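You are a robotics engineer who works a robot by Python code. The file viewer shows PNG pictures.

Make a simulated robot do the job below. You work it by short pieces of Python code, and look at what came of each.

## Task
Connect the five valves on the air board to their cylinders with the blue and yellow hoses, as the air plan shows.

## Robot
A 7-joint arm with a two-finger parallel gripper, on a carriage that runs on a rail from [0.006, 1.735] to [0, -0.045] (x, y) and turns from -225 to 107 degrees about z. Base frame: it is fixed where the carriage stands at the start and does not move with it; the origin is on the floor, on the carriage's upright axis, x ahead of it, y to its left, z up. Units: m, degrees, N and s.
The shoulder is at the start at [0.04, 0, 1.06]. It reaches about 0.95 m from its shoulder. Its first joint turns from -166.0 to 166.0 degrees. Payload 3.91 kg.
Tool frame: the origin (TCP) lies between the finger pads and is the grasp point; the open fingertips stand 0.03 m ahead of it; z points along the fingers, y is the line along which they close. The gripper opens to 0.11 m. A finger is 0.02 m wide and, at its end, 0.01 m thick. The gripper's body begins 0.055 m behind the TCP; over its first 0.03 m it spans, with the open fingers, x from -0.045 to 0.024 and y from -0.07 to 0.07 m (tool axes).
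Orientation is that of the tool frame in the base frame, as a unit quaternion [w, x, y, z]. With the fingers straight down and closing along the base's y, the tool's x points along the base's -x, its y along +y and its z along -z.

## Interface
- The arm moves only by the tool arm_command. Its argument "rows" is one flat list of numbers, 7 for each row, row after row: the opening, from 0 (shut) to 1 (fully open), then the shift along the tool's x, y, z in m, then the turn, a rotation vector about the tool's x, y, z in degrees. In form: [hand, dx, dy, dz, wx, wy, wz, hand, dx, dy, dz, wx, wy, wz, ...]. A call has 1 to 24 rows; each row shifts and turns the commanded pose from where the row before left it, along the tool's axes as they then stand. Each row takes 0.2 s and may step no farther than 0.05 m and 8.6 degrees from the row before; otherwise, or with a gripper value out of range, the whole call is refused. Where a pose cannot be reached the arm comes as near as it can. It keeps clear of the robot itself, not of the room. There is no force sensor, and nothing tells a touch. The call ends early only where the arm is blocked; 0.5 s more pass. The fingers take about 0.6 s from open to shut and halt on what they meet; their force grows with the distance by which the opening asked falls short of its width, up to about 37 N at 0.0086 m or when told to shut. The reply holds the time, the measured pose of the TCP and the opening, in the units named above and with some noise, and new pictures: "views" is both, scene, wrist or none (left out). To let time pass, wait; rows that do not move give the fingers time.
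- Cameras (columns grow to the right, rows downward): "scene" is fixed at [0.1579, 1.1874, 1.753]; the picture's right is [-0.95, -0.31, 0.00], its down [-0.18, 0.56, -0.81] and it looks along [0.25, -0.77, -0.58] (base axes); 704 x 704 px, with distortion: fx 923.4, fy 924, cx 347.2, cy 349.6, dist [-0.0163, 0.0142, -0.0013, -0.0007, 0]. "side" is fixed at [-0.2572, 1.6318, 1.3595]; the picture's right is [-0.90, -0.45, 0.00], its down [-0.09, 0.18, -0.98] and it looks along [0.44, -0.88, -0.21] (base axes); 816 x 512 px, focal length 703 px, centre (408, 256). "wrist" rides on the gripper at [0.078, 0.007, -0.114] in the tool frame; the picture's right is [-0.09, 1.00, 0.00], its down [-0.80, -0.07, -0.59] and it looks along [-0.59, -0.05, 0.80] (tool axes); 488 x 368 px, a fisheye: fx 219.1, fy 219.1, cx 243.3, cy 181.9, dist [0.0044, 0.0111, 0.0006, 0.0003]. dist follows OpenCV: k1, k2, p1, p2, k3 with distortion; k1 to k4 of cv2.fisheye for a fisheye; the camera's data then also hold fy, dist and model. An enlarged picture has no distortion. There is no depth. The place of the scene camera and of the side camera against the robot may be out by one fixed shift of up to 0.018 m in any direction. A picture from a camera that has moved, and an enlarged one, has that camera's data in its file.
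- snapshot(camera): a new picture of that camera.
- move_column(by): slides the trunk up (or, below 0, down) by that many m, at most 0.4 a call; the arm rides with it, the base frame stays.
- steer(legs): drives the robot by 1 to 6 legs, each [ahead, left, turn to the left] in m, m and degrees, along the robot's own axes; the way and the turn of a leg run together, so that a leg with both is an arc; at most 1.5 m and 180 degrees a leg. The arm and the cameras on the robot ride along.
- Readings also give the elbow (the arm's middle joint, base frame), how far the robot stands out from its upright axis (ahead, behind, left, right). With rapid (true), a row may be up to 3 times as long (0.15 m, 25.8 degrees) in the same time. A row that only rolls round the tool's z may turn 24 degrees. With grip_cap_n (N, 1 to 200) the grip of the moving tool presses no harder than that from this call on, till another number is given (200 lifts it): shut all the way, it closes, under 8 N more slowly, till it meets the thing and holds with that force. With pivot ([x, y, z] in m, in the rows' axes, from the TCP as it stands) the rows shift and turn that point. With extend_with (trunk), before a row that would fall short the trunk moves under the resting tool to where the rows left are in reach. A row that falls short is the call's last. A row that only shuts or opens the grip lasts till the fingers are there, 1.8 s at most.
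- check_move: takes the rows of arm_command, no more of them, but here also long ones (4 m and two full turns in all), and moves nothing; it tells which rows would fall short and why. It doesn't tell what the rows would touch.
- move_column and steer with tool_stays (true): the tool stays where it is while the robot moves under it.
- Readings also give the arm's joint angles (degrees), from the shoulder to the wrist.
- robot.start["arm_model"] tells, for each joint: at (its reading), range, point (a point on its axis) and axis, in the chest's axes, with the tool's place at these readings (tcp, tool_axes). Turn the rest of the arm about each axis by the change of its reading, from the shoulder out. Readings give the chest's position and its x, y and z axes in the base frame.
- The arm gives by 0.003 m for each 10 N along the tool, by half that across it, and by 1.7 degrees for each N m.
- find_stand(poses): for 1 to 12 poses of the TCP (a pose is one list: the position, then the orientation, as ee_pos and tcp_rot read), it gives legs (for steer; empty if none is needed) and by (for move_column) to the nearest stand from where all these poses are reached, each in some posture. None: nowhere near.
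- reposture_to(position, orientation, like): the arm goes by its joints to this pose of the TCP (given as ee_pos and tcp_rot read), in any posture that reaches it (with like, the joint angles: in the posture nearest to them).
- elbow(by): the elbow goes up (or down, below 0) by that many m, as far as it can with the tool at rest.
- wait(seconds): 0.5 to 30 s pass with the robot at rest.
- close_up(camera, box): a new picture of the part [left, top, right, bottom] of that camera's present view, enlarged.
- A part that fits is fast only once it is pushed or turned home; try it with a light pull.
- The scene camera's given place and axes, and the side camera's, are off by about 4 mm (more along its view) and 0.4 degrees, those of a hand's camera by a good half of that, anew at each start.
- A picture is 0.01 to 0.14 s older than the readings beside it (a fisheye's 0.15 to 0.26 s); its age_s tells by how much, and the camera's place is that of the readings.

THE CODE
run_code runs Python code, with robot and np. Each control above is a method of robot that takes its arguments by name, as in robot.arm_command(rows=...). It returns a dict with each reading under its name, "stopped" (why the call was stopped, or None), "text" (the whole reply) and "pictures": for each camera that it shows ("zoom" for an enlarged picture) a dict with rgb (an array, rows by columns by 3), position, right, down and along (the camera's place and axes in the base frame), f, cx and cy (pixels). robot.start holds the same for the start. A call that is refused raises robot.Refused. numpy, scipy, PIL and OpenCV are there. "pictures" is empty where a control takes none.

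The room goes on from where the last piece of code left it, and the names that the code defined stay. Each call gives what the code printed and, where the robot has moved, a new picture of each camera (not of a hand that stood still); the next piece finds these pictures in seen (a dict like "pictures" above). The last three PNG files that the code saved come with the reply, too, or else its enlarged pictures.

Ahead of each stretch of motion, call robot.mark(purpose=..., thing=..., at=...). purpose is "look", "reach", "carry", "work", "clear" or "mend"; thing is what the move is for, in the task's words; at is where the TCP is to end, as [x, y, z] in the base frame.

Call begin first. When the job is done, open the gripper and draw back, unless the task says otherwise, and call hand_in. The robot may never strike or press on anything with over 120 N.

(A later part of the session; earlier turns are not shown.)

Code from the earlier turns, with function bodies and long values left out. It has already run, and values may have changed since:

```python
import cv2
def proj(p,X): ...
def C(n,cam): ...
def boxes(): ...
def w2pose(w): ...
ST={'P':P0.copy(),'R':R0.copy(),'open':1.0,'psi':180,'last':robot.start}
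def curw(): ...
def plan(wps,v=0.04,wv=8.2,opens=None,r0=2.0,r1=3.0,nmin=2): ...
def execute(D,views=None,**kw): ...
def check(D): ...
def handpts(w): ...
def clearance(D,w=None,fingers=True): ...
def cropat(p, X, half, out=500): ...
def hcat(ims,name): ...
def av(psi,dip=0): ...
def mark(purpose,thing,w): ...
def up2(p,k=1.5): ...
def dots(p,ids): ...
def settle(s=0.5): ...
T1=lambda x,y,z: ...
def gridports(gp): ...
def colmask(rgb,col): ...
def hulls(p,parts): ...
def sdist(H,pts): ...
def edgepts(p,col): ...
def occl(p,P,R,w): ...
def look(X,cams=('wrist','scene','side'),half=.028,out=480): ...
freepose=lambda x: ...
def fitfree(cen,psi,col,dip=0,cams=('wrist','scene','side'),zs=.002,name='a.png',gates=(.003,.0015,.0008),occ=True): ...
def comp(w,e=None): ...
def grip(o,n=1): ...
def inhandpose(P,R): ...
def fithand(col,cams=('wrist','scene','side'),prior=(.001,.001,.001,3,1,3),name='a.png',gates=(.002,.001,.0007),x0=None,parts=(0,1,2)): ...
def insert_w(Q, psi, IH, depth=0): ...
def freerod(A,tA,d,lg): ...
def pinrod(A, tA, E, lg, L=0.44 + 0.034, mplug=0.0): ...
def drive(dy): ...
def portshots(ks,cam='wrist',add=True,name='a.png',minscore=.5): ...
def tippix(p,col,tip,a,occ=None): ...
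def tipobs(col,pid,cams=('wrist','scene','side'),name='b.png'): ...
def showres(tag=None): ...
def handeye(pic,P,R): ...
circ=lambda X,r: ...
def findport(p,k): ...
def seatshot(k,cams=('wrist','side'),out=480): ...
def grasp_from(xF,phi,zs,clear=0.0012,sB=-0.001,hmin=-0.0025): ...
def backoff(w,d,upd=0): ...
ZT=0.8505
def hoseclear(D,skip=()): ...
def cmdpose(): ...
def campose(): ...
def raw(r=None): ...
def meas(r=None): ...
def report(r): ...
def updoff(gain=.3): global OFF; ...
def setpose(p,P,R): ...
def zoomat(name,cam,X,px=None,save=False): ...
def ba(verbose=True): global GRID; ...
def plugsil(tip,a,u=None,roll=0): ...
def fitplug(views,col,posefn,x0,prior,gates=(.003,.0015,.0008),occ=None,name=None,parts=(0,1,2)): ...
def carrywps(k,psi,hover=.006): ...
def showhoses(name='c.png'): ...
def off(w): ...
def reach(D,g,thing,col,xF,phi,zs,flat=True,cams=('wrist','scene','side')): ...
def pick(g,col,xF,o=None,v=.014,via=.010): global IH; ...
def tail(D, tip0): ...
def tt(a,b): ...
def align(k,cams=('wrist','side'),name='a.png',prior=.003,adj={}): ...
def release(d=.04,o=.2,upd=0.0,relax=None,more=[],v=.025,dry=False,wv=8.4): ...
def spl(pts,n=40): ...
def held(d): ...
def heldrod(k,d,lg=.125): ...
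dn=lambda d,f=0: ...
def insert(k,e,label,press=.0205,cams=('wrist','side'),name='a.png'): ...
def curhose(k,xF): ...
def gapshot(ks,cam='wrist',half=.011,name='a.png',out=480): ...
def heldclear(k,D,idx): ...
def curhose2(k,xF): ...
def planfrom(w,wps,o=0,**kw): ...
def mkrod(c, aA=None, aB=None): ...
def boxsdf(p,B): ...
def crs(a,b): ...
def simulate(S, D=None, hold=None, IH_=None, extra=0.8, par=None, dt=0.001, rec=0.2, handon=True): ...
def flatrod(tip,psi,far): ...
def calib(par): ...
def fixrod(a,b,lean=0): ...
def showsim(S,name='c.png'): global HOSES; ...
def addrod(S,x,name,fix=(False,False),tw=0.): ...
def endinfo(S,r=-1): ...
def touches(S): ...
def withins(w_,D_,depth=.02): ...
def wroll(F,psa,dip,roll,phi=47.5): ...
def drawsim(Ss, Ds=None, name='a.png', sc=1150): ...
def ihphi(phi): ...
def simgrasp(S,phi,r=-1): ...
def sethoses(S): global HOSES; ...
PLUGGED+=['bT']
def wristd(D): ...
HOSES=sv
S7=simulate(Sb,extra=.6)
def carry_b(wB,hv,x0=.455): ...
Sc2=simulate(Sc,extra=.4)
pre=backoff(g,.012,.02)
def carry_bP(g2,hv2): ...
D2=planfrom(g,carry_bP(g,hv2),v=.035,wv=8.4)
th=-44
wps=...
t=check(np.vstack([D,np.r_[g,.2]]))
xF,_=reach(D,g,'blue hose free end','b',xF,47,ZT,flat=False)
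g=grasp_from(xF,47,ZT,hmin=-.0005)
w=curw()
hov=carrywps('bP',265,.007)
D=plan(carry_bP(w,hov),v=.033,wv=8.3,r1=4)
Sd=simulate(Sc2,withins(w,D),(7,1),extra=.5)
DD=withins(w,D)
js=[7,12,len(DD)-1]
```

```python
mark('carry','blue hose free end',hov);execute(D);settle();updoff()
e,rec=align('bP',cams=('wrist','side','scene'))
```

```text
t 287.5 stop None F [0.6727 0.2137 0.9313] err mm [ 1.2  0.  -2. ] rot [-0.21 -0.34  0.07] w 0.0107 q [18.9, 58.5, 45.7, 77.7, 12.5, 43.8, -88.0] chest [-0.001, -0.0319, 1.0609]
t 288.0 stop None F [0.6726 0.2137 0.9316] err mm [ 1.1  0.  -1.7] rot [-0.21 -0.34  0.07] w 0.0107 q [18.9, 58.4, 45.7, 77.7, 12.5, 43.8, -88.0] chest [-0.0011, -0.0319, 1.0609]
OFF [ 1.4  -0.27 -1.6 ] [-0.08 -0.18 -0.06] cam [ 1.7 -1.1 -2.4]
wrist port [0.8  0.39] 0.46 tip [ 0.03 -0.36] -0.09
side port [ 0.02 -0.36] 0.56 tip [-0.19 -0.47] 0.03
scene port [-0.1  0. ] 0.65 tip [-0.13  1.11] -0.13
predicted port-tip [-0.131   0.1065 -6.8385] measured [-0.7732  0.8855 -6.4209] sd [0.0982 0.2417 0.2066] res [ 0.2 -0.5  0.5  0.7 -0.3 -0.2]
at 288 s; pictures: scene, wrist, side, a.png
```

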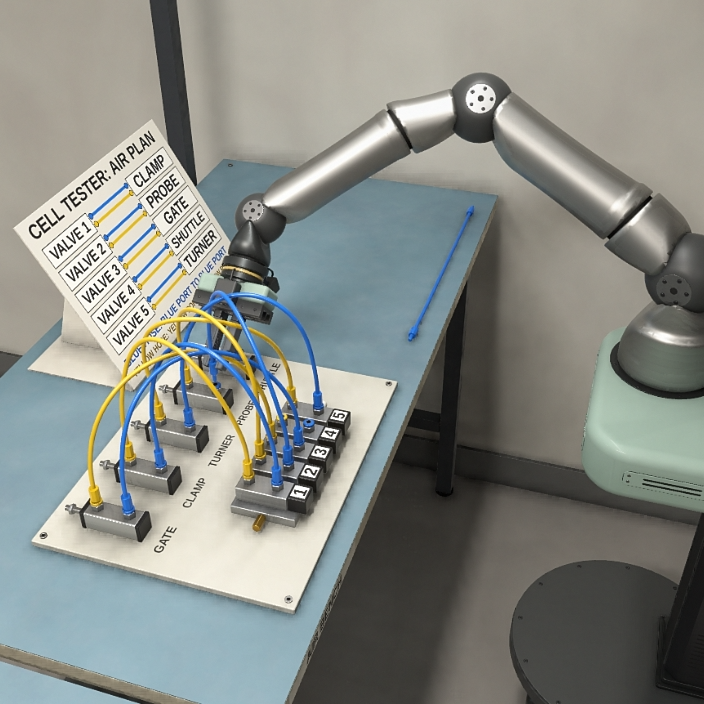

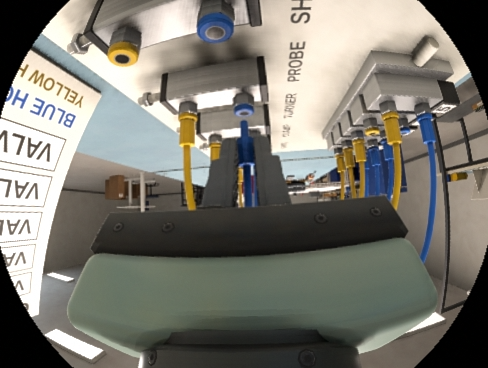

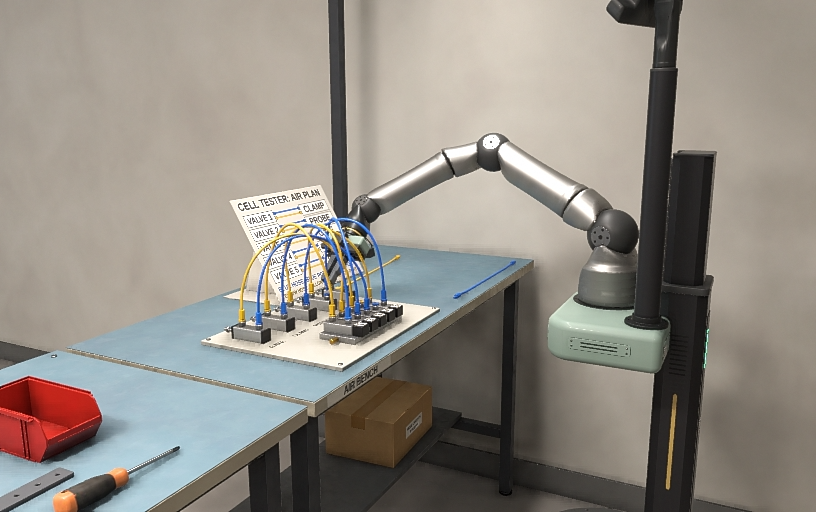

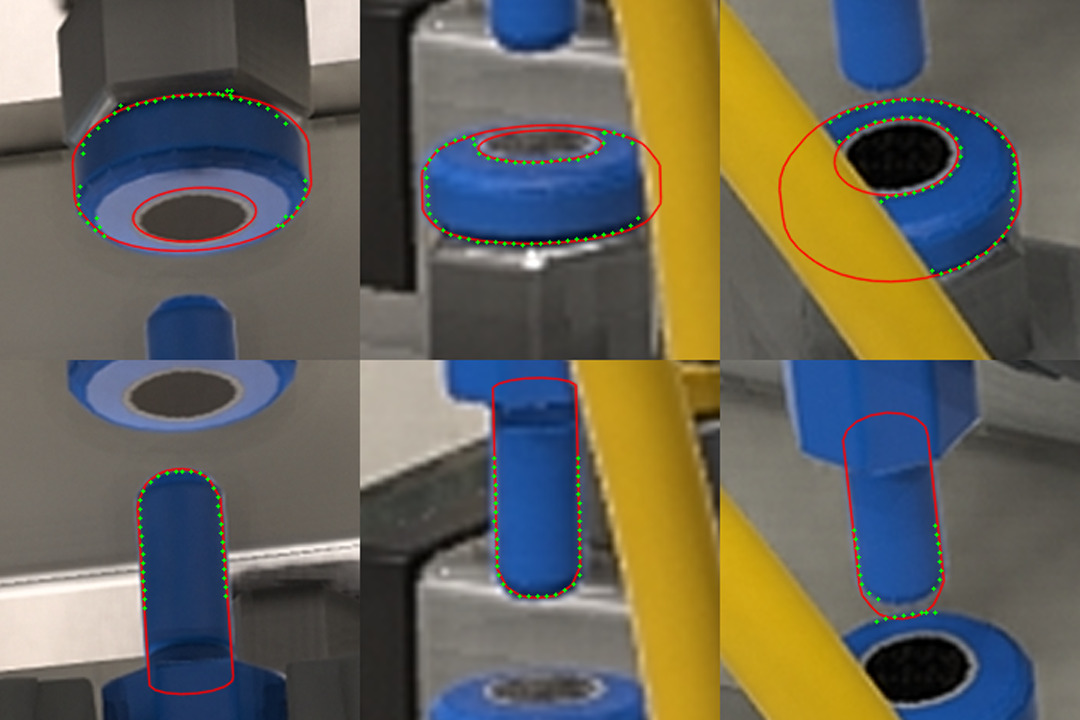

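```python
e[1]=.0008; e[2]=-.0063
w0=insert('bP',e,'blue hose into probe',press=.021)
```

```text
t 289.2 stop None F [0.673  0.2157 0.9211] err mm [2.3 1.2 1.2] rot [-0.18 -0.45 -0.07] w 0.0107 q [19.0, 59.5, 45.7, 78.2, 12.4, 42.5, -88.7] chest [-0.0012, -0.0321, 1.0609]
t 291.0 stop None F [0.6741 0.2144 0.9111] err mm [ 3.4  0.3 -4.7] rot [-0.36 -0.35 -0.29] w 0.0107 q [18.8, 59.9, 45.4, 78.4, 12.1, 41.9, -88.8] chest [-0.0006, -0.0318, 1.0606]
t 291.5 stop None F [0.674  0.2145 0.9111] err mm [ 3.3  0.4 -4.7] rot [-0.36 -0.41 -0.14] w 0.0107 q [18.8, 59.9, 45.4, 78.4, 12.1, 41.9, -88.8] chest [-0.0006, -0.0318, 1.0608]
pull deflection mm -3.0
at 292 s; pictures: scene, wrist, side, a.png
```

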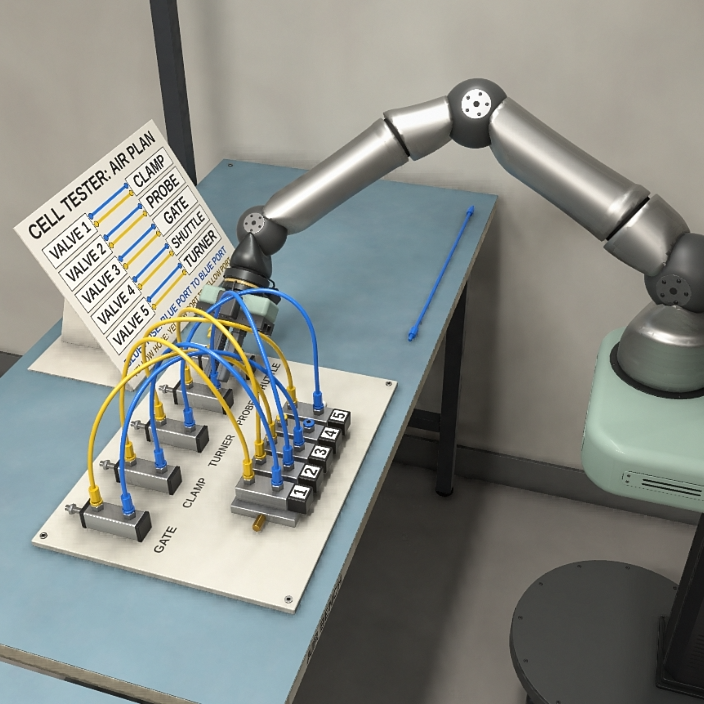

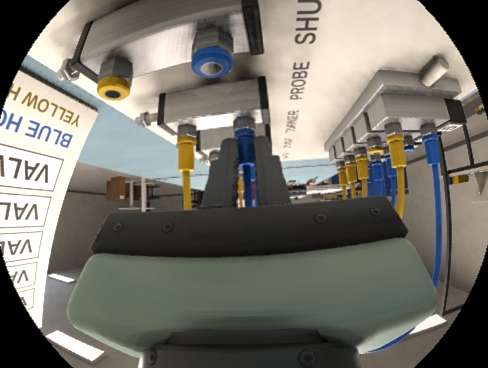

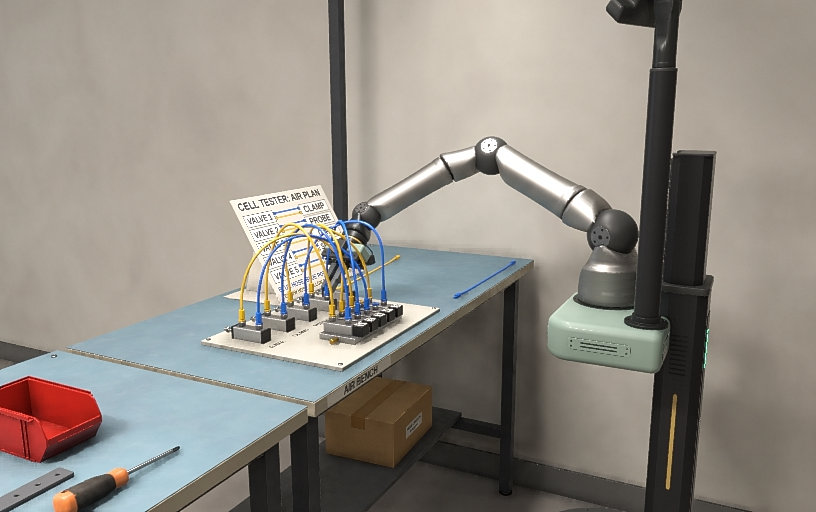

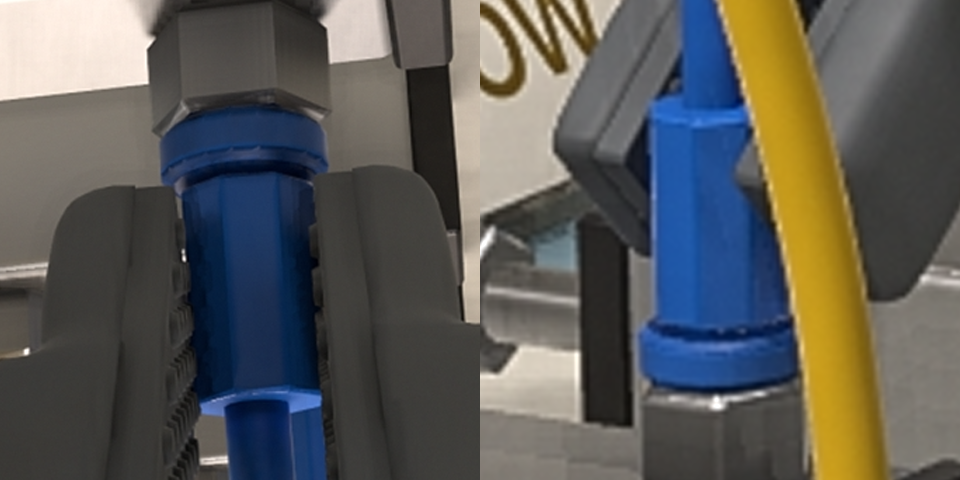

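```python
w=w0+np.r_[0,0,-.0138,0,0,0]
release(relax=w,d=.04,more=[[.676,.14,.972,252,-45,0]],v=.03,dry=True)
release(relax=w,d=.04,more=[[.676,.14,.972,252,-45,0]],v=.03); PLUGGED+=['bP']
Sd['fix'][7]=True; S8=simulate(Sd,extra=.5); showsim(S8)
xF=fitfree([.7667,.0245,.8565],96,'y',dip=0,cams=('scene','side'),zs=.0005,name='b.png',occ=False)
# sign model check: foot line and edges drawn into the wrist and side pictures
ims=[]
for cam,X,half in [('wrist',np.array([.83,.15,.88]),.09),('side',np.array([.84,-.1,.88]),.13),('scene',np.array([.84,0,.88]),.2)]:
    p=look(X,(cam,),half=half,out=520)[0];im=p['rgb'].copy()
    for seg in [[[.82,-.212,.85],[.82,.212,.85]],[[.82,.212,.85],[.82+.143,.212,.85+.263]],[[.82,-.212,.85],[.82+.143,-.212,.85+.263]]]:
        pts=np.array([proj(p,np.array(seg[0])+(np.array(seg[1])-seg[0])*s)[0] for s in np.linspace(0,1,40)]);pts=pts[np.abs(pts).max(1)<3000]
        cv2.polylines(im,[np.round(pts).astype(np.int32)],False,(255,0,0),1)
    ims.append(im)
hcat(ims,'a.png')
```

```text
8 every row is in reach {'fingers': (45.8, 0), 'body': (87.1, 0), 'cam': (112.0, 0)} {}
t 293.7 stop None F [0.6773 0.1415 0.9711] err mm [ 1.3  1.5 -0.9] rot [-0.11 -0.37 -0.2 ] w 0.0216 q [26.9, 48.9, 45.1, 86.9, 15.8, 37.5, -81.9] chest [-0.001, -0.0319, 1.0609]
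plug centre [0.7671 0.0239 0.856 ] psi,dip,roll [ 95.561    0.3576 -12.19  ] sd [0.4695 0.7637 0.3759] [0.4495 0.5384 2.7732]
at 294 s; pictures: scene, wrist, side, c.png, b.png, a.png
```

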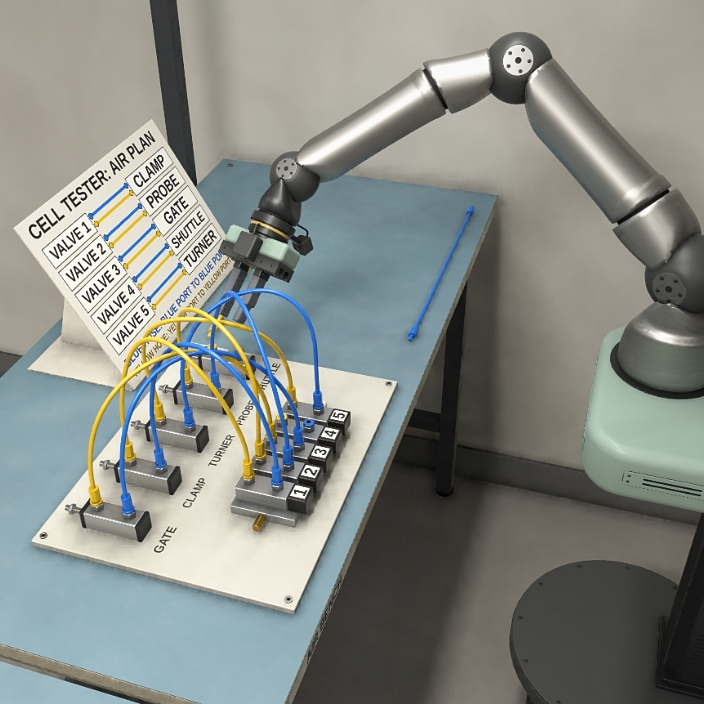

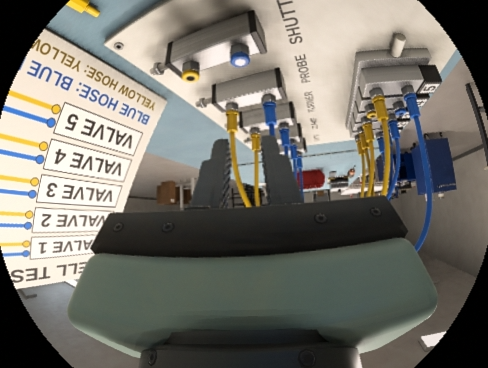

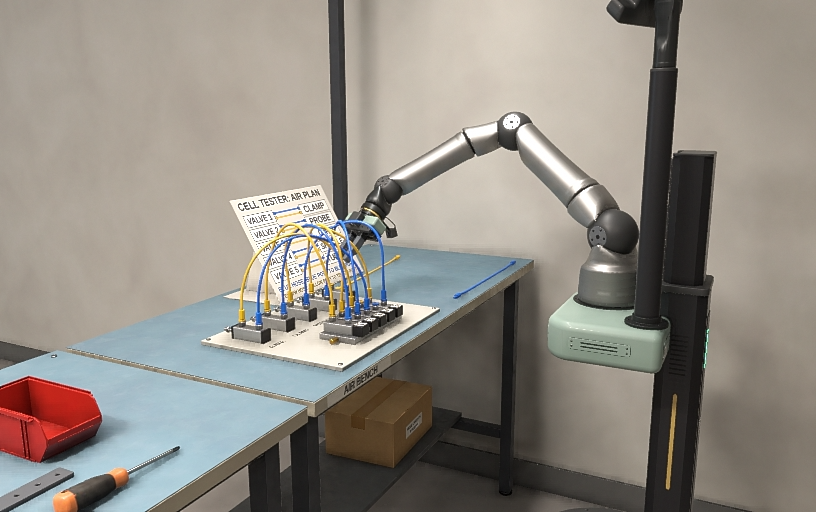

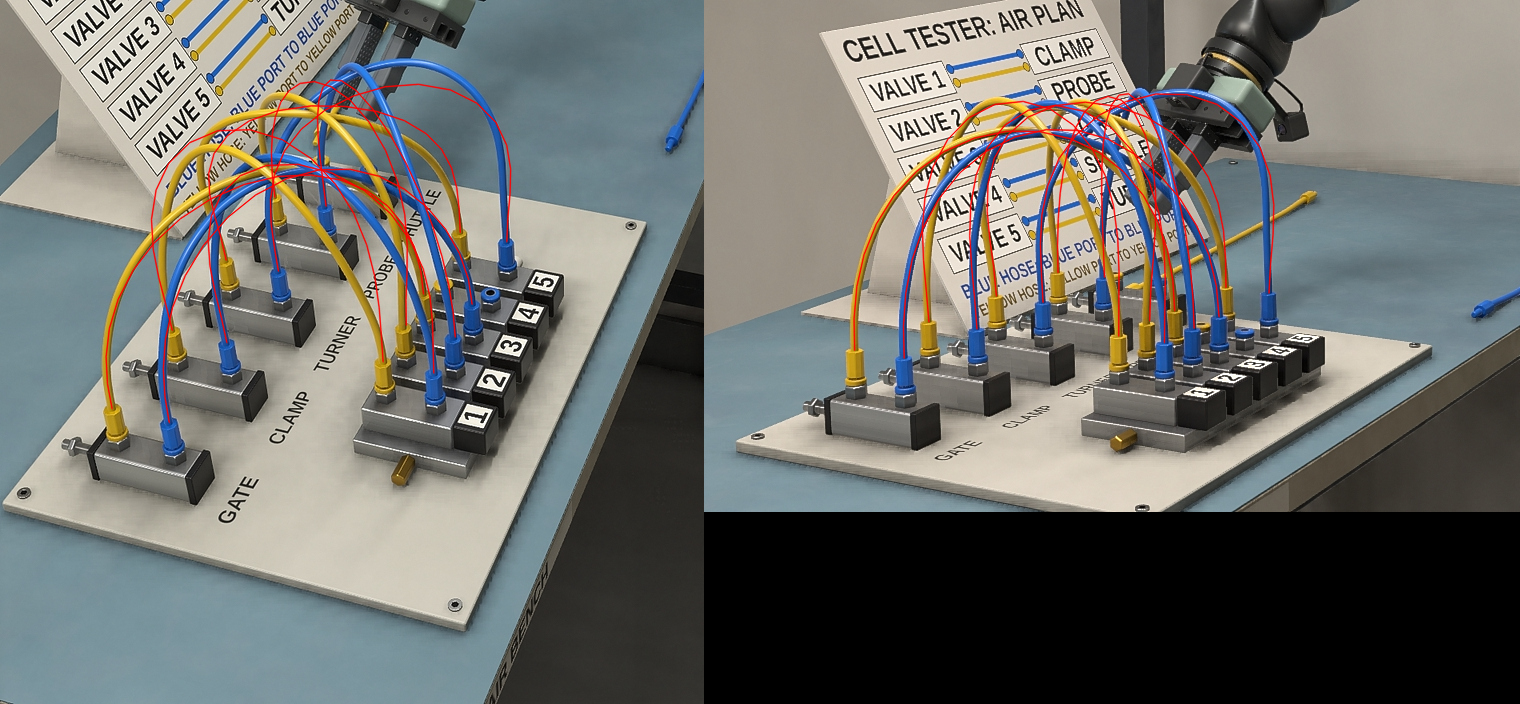

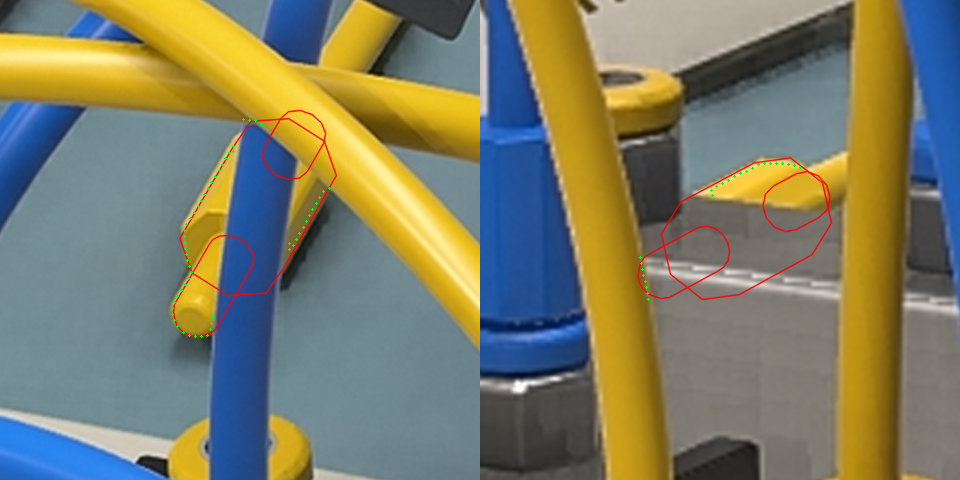

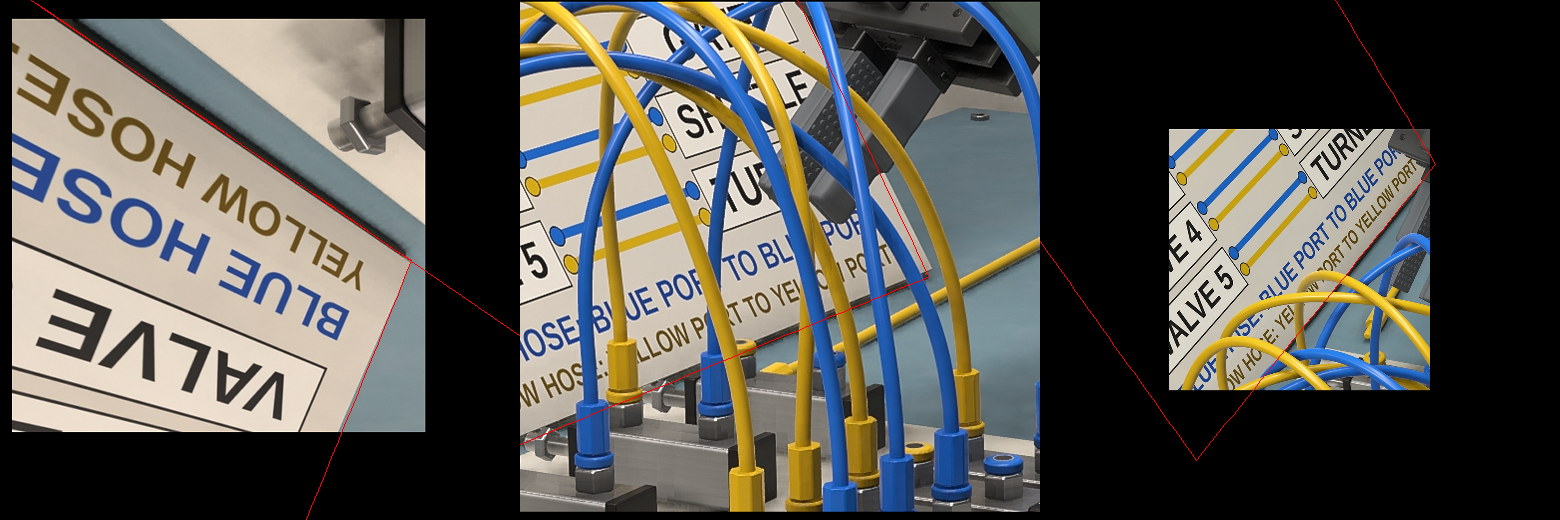

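```python
xF[4]=0;xF[2]=ZT+.006;xF[5]=0
for ps in (95.6,92,89,86):
    x=xF.copy();x[3]=ps;g=grasp_from(x,47,ZT,clear=.0008);pre=backoff(g,.012,.022)+np.r_[-.008,0,0,4,-14,0]
    wps=[[.68,.10,.975,215,-36,0],[.695,.065,.965,170,-20,0],[.735,.03,.925,122,8,0],pre]
    D=plan(wps,v=.04,wv=8.55,r0=1.5,r1=2);DD=np.vstack([D,np.r_[backoff(g,.005,.008),.2],np.r_[g,.2]])
    print(ps,len(D),check(DD)[:120],clearance(DD),hoseclear(D),wristd(DD)[-7:].round(3))
```

```text
hA 0.8
95.6 22 would fall short: row 23, 24 (row 23: the arm is stretched; short by 0.019 m and 11.0 degrees; no clear posture reaches  {'fingers': (0.8, 23), 'body': (11.7, 23), 'cam': (89.7, 23)} {} [0.726 0.735 0.74  0.742 0.742 0.75  0.75 ]
hA 0.8
92 23 every row is in reach {'fingers': (0.8, 24), 'body': (15.5, 24), 'cam': (91.9, 24)} {} [0.729 0.734 0.736 0.735 0.735 0.74  0.74 ]
hA 0.8
89 23 every row is in reach {'fingers': (0.8, 24), 'body': (18.9, 24), 'cam': (93.8, 24)} {} [0.73  0.733 0.733 0.73  0.729 0.732 0.732]
hA 0.8
86 23 every row is in reach {'fingers': (0.8, 24), 'body': (22.4, 24), 'cam': (95.8, 24)} {} [0.73  0.731 0.729 0.724 0.722 0.724 0.724]
at 294 s; pictures: scene, wrist, side
```

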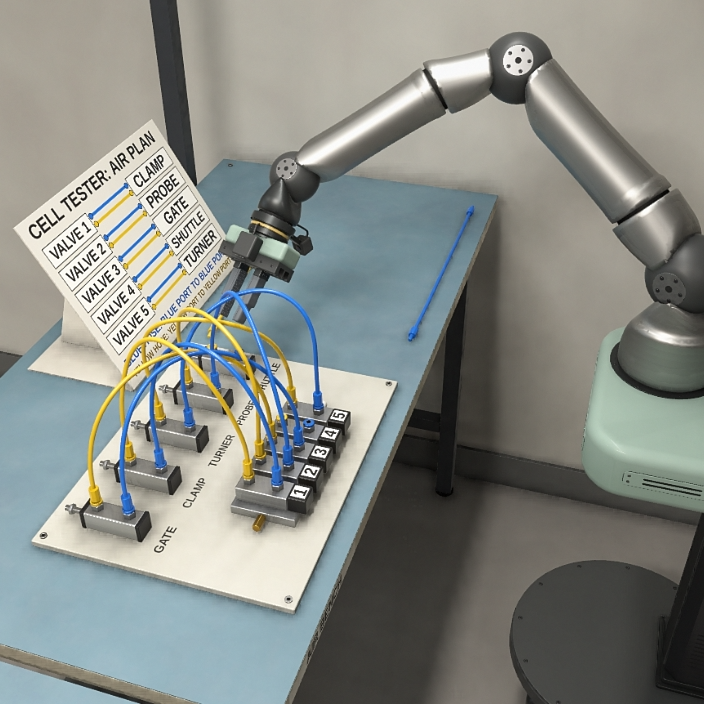

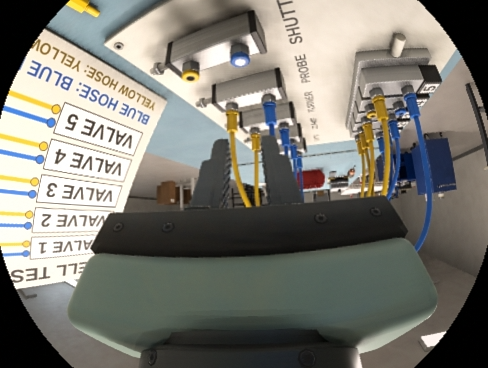

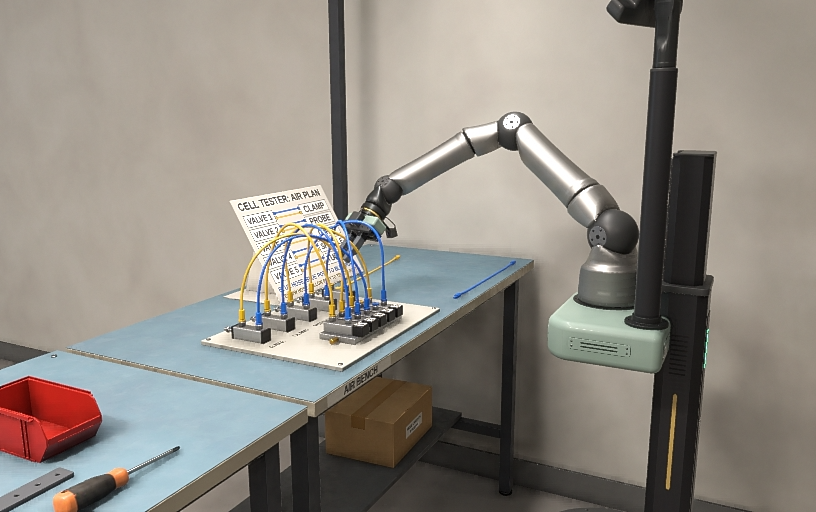

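```python
x=xF.copy();x[3]=87.5;g=grasp_from(x,47,ZT,clear=.0008);pre=backoff(g,.012,.022)+np.r_[-.007,0,0,3,-12,0]
wps=[[.68,.10,.975,215,-36,0],[.693,.062,.965,170,-20,0],[.732,.028,.925,121,8,0],pre]
D=plan(wps,v=.04,wv=8.55,r0=1.5,r1=2);DD=np.vstack([D,np.r_[backoff(g,.005,.008),.2],np.r_[g,.2]]);t=check(DD);print(len(D),t,clearance(D),wristd(DD).max()); assert 'every row' in t
mark('reach','yellow hose',g);execute(D);settle();updoff()
xF=fitfree(xF[:3],xF[3],'y',dip=0,cams=('wrist','scene'),zs=.0004,name='b.png')
```

```text
hA 0.8
23 every row is in reach {'fingers': (33.2, 22), 'body': (45.4, 22), 'cam': (117.0, 22)} 0.7302172249193144
t 298.8 stop None F [0.7614 0.0176 0.8867] err mm [ 1.5  0.2 -2.2] rot [ 0.08 -0.3  -0.33] w 0.0216 q [1.2, 70.2, -13.7, 37.1, 44.4, 81.1, 72.7] chest [-0.001, -0.0318, 1.0609]
t 299.3 stop None F [0.7612 0.0174 0.8869] err mm [ 1.4 -0.  -2. ] rot [ 0.18 -0.24 -0.23] w 0.0216 q [1.2, 70.2, -13.7, 37.1, 44.4, 81.1, 72.7] chest [-0.0011, -0.0319, 1.0609]
OFF [ 1.43 -0.48 -1.74] [-0.02 -0.21 -0.12] cam [ 1.9 -2.3 -2.2]
plug centre [0.7679 0.0228 0.8558] psi,dip,roll [95.684   0.5712 -7.9604] sd [0.2355 0.2724 0.2951] [0.317  0.7337 2.9743]
at 299 s; pictures: scene, wrist, side, b.png
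```

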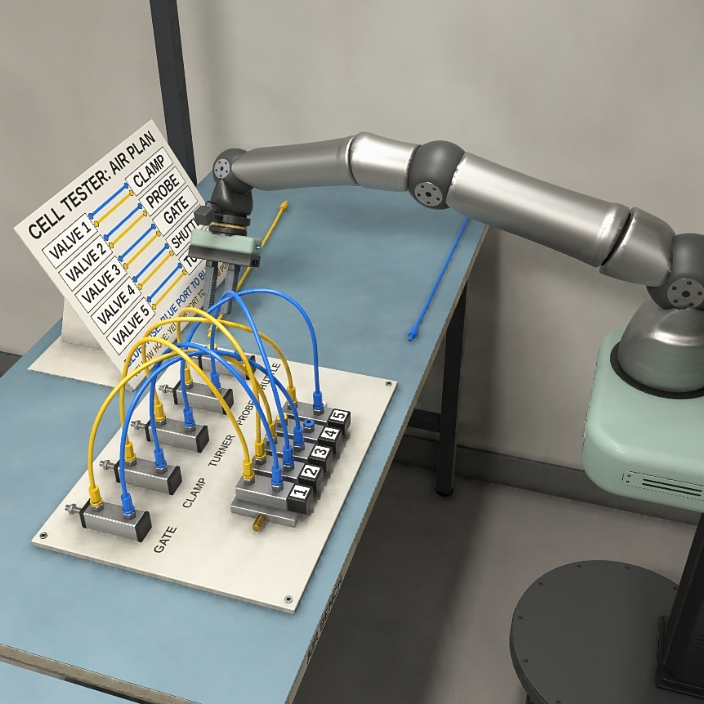

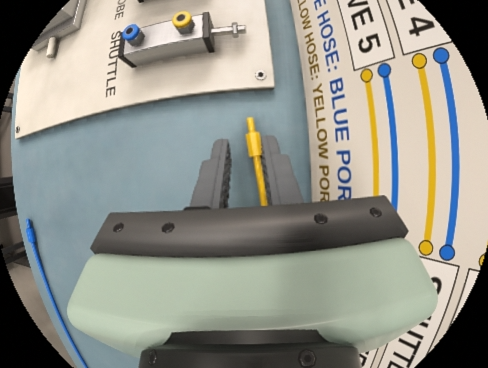

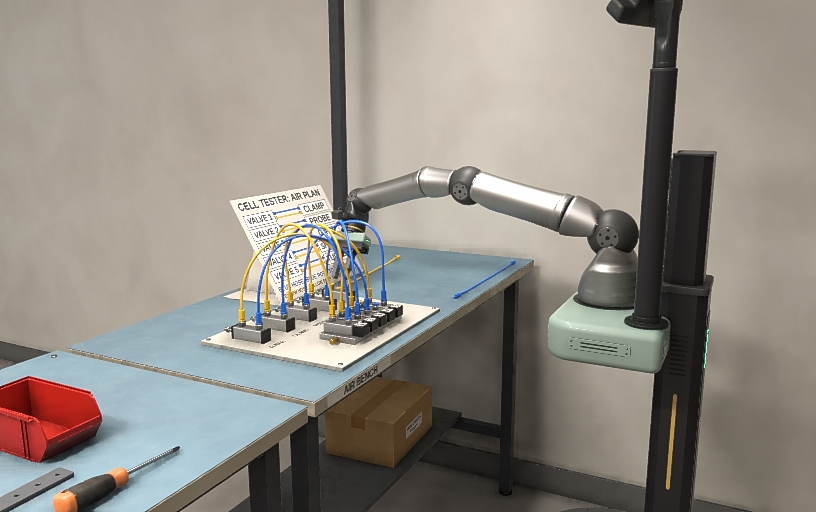

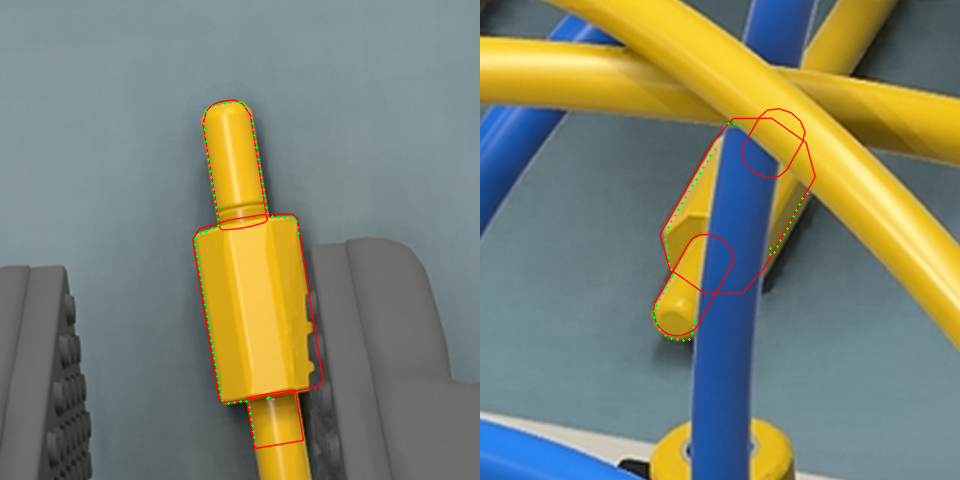

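```python
x=xF.copy();x[2]=ZT+.006;x[3]=87.5;x[4]=0;g=grasp_from(x,47,ZT,clear=.0008)
t=check(np.array([np.r_[backoff(off(g),.005,.008),.2],np.r_[off(g),.2]]));print(t);assert 'every row' in t
pick(g,'y',x,via=.013)
w=curw();one5=dict(X=flatrod((.7688,.0468),93,(.8145,-.4551))[None],fix=np.zeros((1,2),bool),tw=np.zeros(1),names=['yS'])
for psi,mid in [(200,[wroll([.70,.04,.94],72,26,42),wroll([.66,.085,.972],45,58,115)]),(200,[wroll([.69,.04,.935],66,22,42),wroll([.64,.095,.968],38,52,110)]),(195,[wroll([.69,.04,.93],62,18,40),wroll([.65,.10,.965],30,48,110)])]:
    hov=carrywps('yS',psi,.007);end=[hov+np.r_[-.012,-.005,.024,-2,0,0],hov+np.r_[0,0,.013,0,0,0],hov]
    D=plan([w+np.r_[-.008,.002,.026,-2,-4,0]]+mid+end,v=.035,wv=8.55,r0=1.5,r1=2.5)
    S=simulate(one5,withins(w,D),(0,0),extra=.5);gg=simgrasp(S,52);print(psi,len(D),check(D)[:60],endinfo(S),touches(S),hoseclear(D),clearance(D[1:]),wristd([gg]))
```

```text
hA 0.8
every row is in reach
t 300.9 stop None F [0.7673 0.025  0.8594] err mm [ 0.8 -0.  -0.5] rot [-0.19 -0.43  0.06] w 0.0105 q [5.6, 75.1, -7.6, 35.7, 51.0, 80.1, 69.9] chest [-0.001, -0.0319, 1.0609]
t 301.4 stop None F [0.7672 0.025  0.8595] err mm [ 0.7 -0.  -0.4] rot [-0.19 -0.43  0.06] w 0.0105 q [5.6, 75.0, -7.6, 35.7, 51.0, 80.1, 69.9] chest [-0.0011, -0.0319, 1.0609]
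OFF [ 1.34 -0.31 -1.49] [-0.05 -0.25 -0.09] cam [ 1.6  0.9 -0.7]
expected [-2.6093 -0.0318 30.1101] [47.0408  0.      0.    ]
in hand [-1.9429  0.0134 30.2553] [47.6651 -0.4178  0.0126] sd [0.2736 0.0833 0.513 ] [0.8501 0.2281 1.9954] tip [0.7689 0.0474 0.8571] axis [0.0378 0.9992 0.0109]
200 24 every row is in reach [0.733, -0.271, 0.853, 255.739, 9.148, -85.532] {} {'bTb': (39, 13)} {'fingers': (23.8, 22), 'body': (59.1, 0), 'cam': (54.8, 13)} [0.7342]
200 25 every row is in reach [0.711, -0.271, 0.853, 252.442, 9.056, -88.962] {} {'yTb': (29, 12), 'bTb': (9, 13)} {'fingers': (23.8, 23), 'body': (60.0, 0), 'cam': (30.3, 13)} [0.7207]
195 25 every row is in reach [0.7, -0.272, 0.853, 251.635, 9.139, -87.359] {} {'yTb': (2, 13), 'bTb': (-1, 13)} {'fingers': (23.8, 23), 'body': (62.0, 0), 'cam': (13.6, 13)} [0.7118]
at 301 s; pictures: scene, wrist, side, a.png
```

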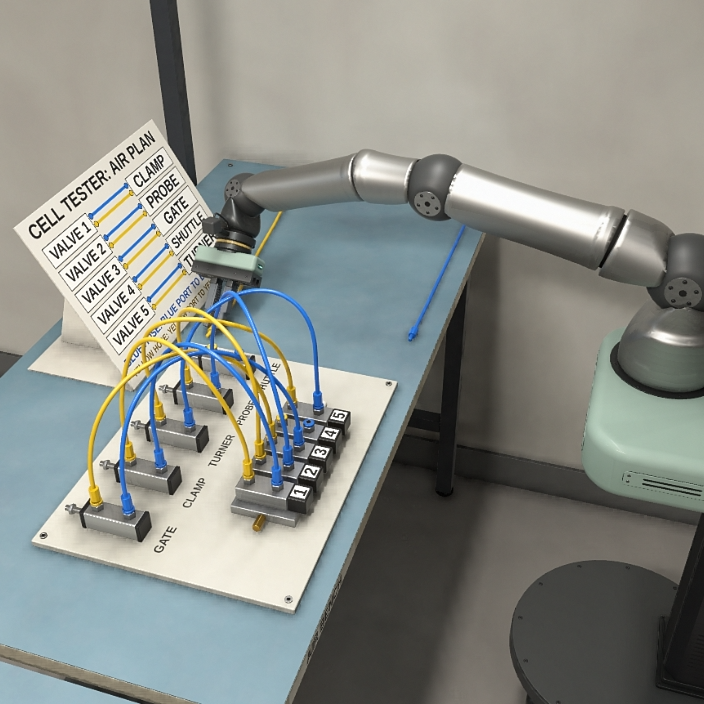

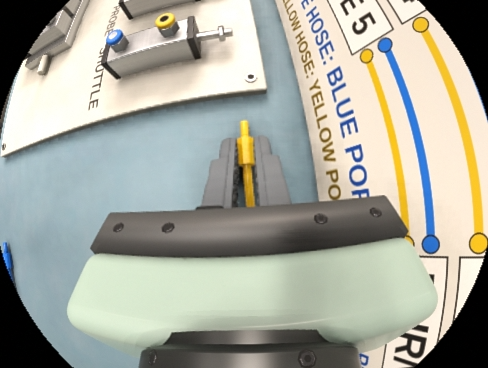

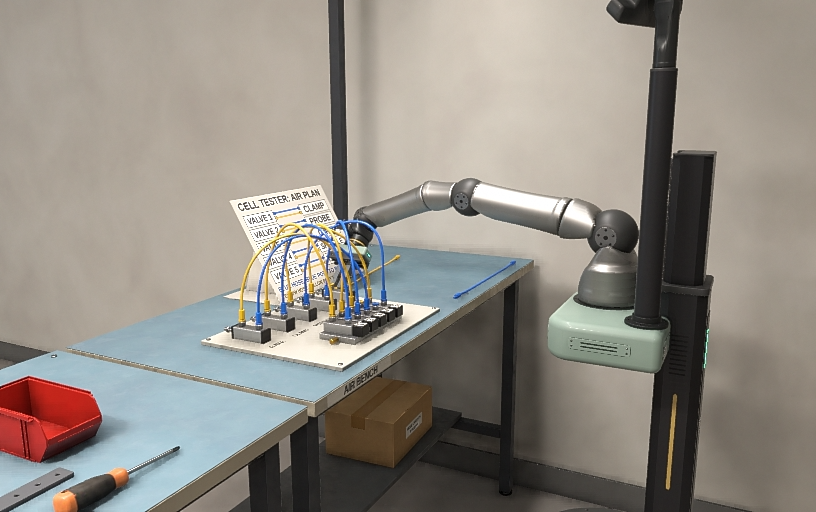

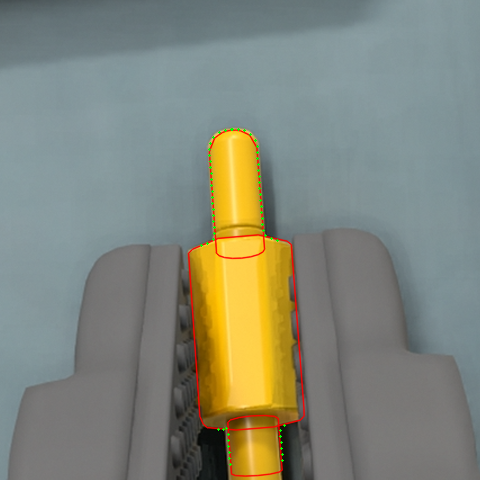

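```python
def fitlean(S,name,col,cams=('scene','side')):
    # lean and shift of one arch, from the colour masks of the fixed cameras
    V=[look(np.array([.6,.28,1.02]),(c,),half=.15,out=700)[0] if False else C('h'+c,c) for c in cams]
    return V
Vs=[zoomat('hs','scene',np.array([.59,.27,1.01]),px=260),zoomat('hd','side',np.array([.59,.27,1.01]),px=200)]
r=S8['names'].index('bT');x0=S8['X'][r][1:-1];hh=((x0[:,2]-.93)/.17).clip(0,1)[:,None]**1.5
ims=[]
for p in Vs:
    im=p['rgb'].copy()
    for dy,c in [(0,(255,0,0)),(-.025,(0,255,0)),(-.05,(255,0,255))]:
        pts=np.array([proj(p,q)[0] for q in x0+hh*[-dy*.3,dy,0]]);cv2.polylines(im,[np.round(pts).astype(np.int32)],False,c,1)
    ims.append(im)
hcat(ims,'a.png')
```

```text
at 301 s; pictures: a.png
```

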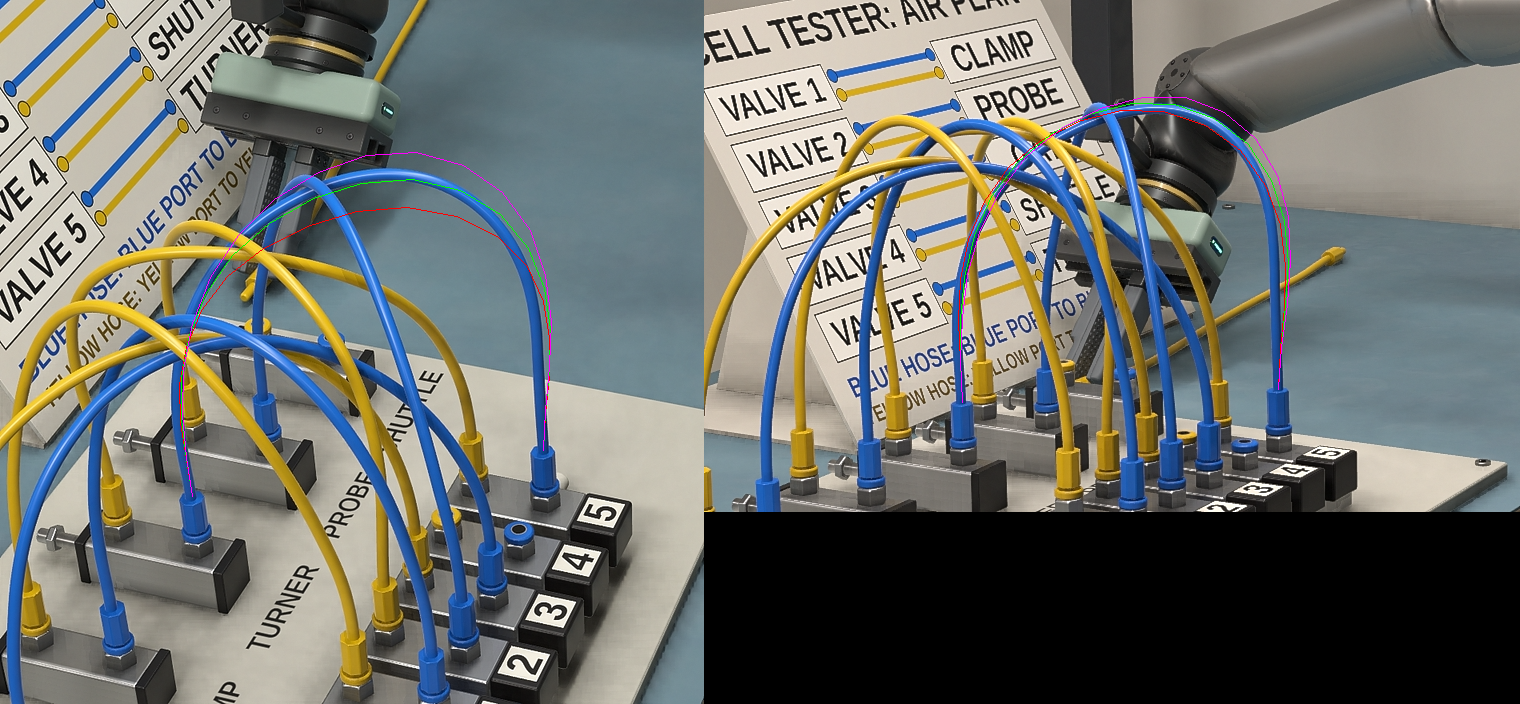

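```python
S8['X'][r][1:-1]=x0+hh*[.012,-.03,-.003]; S8b=simulate(S8,extra=1.); print((S8b['X'][r]-S8['X'][r])[8:13].round(3))
sethoses(S8)
opts=[]
for psi,mid in [(200,[wroll([.70,.03,.94],72,26,42),wroll([.655,.065,.972],48,58,115)]),(205,[wroll([.70,.03,.94],72,26,42),wroll([.665,.075,.972],50,58,115)]),(205,[wroll([.70,.025,.935],68,22,44),wroll([.655,.055,.968],45,54,115)])]:
    hov=carrywps('yS',psi,.007);end=[hov+np.r_[-.012,-.008,.024,-2,0,0],hov+np.r_[0,0,.013,0,0,0],hov]
    D=plan([w+np.r_[-.008,.002,.026,-2,-4,0]]+mid+end,v=.035,wv=8.55,r0=1.5,r1=2.5);opts.append((D,hov))
    S=simulate(one5,withins(w,D),(0,0),extra=.5);gg=simgrasp(S,52);print(psi,len(D),check(D)[:60],endinfo(S),touches(S),hoseclear(D),clearance(D[1:]),wristd([gg]))
```

```text
[[-0.004  0.013  0.004]
 [-0.004  0.013  0.004]
 [-0.004  0.013  0.005]
 [-0.004  0.012  0.004]
 [-0.004  0.01   0.003]]
200 24 every row is in reach [0.737, -0.272, 0.853, 256.641, 9.122, -85.61] {} {} {'fingers': (23.8, 22), 'body': (59.0, 0), 'cam': (77.3, 13)} [0.7362]
205 24 every row is in reach [0.74, -0.272, 0.853, 257.006, 9.054, -89.329] {} {} {'fingers': (23.8, 22), 'body': (59.8, 0), 'cam': (73.1, 13)} [0.738]
205 25 every row is in reach [0.737, -0.271, 0.853, 255.897, 9.0, -89.073] {} {} {'fingers': (23.8, 23), 'body': (59.6, 0), 'cam': (72.6, 14)} [0.7374]
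at 301 s; pictures: scene, wrist, side
```

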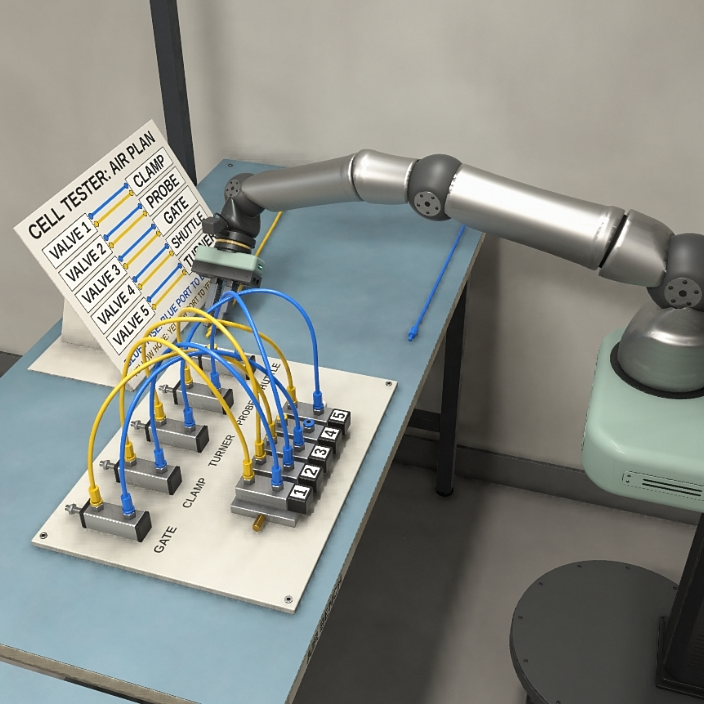

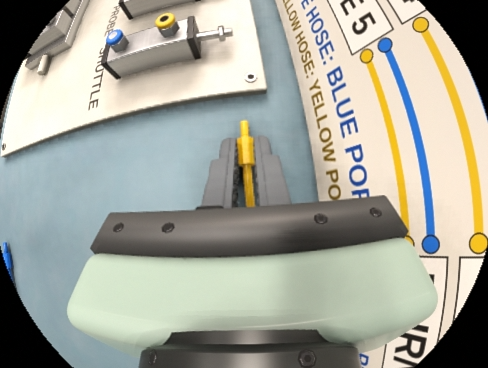

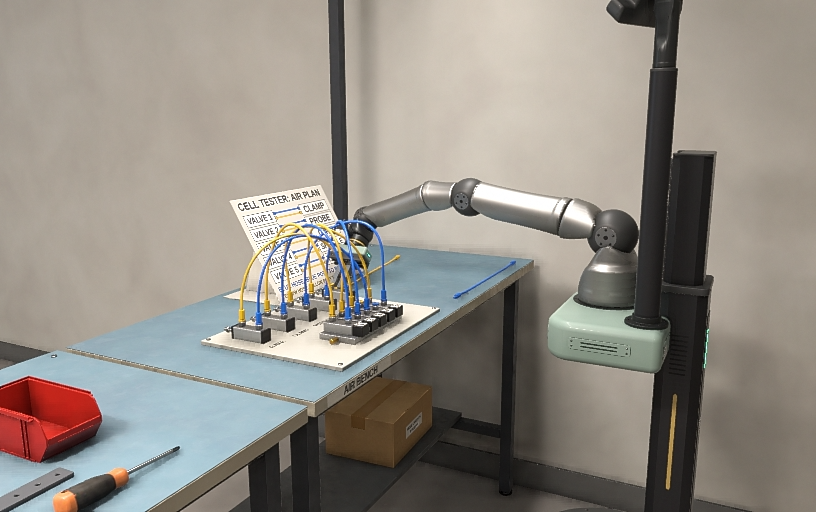

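```python
D,hov=opts[0]
Wc=np.array([w2pose(d[:6])[0]-w2pose(d[:6])[1][:,2]*.205 for d in D]);allh=np.vstack(list(HOSES.values()))
dm=np.linalg.norm(Wc[:,None]-allh,axis=2).min(1);print(dm.min(),Wc[dm.argmin()]);assert dm.min()>.08
mark('carry','yellow hose',hov);execute(D);settle();updoff()
e,rec=align('yS',cams=('wrist','side','scene'))
```

```text
0.15301499922401868 [0.5533 0.0653 1.0915]
t 306.6 stop None F [0.7168 0.1279 0.931 ] err mm [ 0.7  2.1 -2.3] rot [ 0.    0.08 -0.18] w 0.0105 q [-0.8, 38.3, 13.7, 101.9, -6.4, -6.3, -5.2] chest [0.0008, -0.0325, 1.0607]
t 307.1 stop None F [0.7167 0.1278 0.9312] err mm [ 0.6  2.  -2.1] rot [-0.1   0.06 -0.22] w 0.0105 q [-0.8, 38.3, 13.6, 101.9, -6.4, -6.3, -5.1] chest [0.0007, -0.0324, 1.0607]
OFF [ 1.26  0.23 -1.54] [-0.05 -0.15 -0.12] cam [ 1.9  0.5 -1. ]
wrist port [-0.28  0.58] 0.97 tip [ 0.03 -0.45] -0.00
side port [-0.23 -0.29] 0.40 tip [-0.97  0.41] -0.04
scene port [0.05 0.07] 0.44 tip [-0.46  1.4 ] -0.00
predicted port-tip [-0.0526 -0.4488 -7.0043] measured [-0.5164 -0.9939 -5.9304] sd [0.1352 0.1089 0.2042] res [ 0.  -0.8  0.4  1.1 -0.1 -0. ]
at 307 s; pictures: scene, wrist, side, a.png
```

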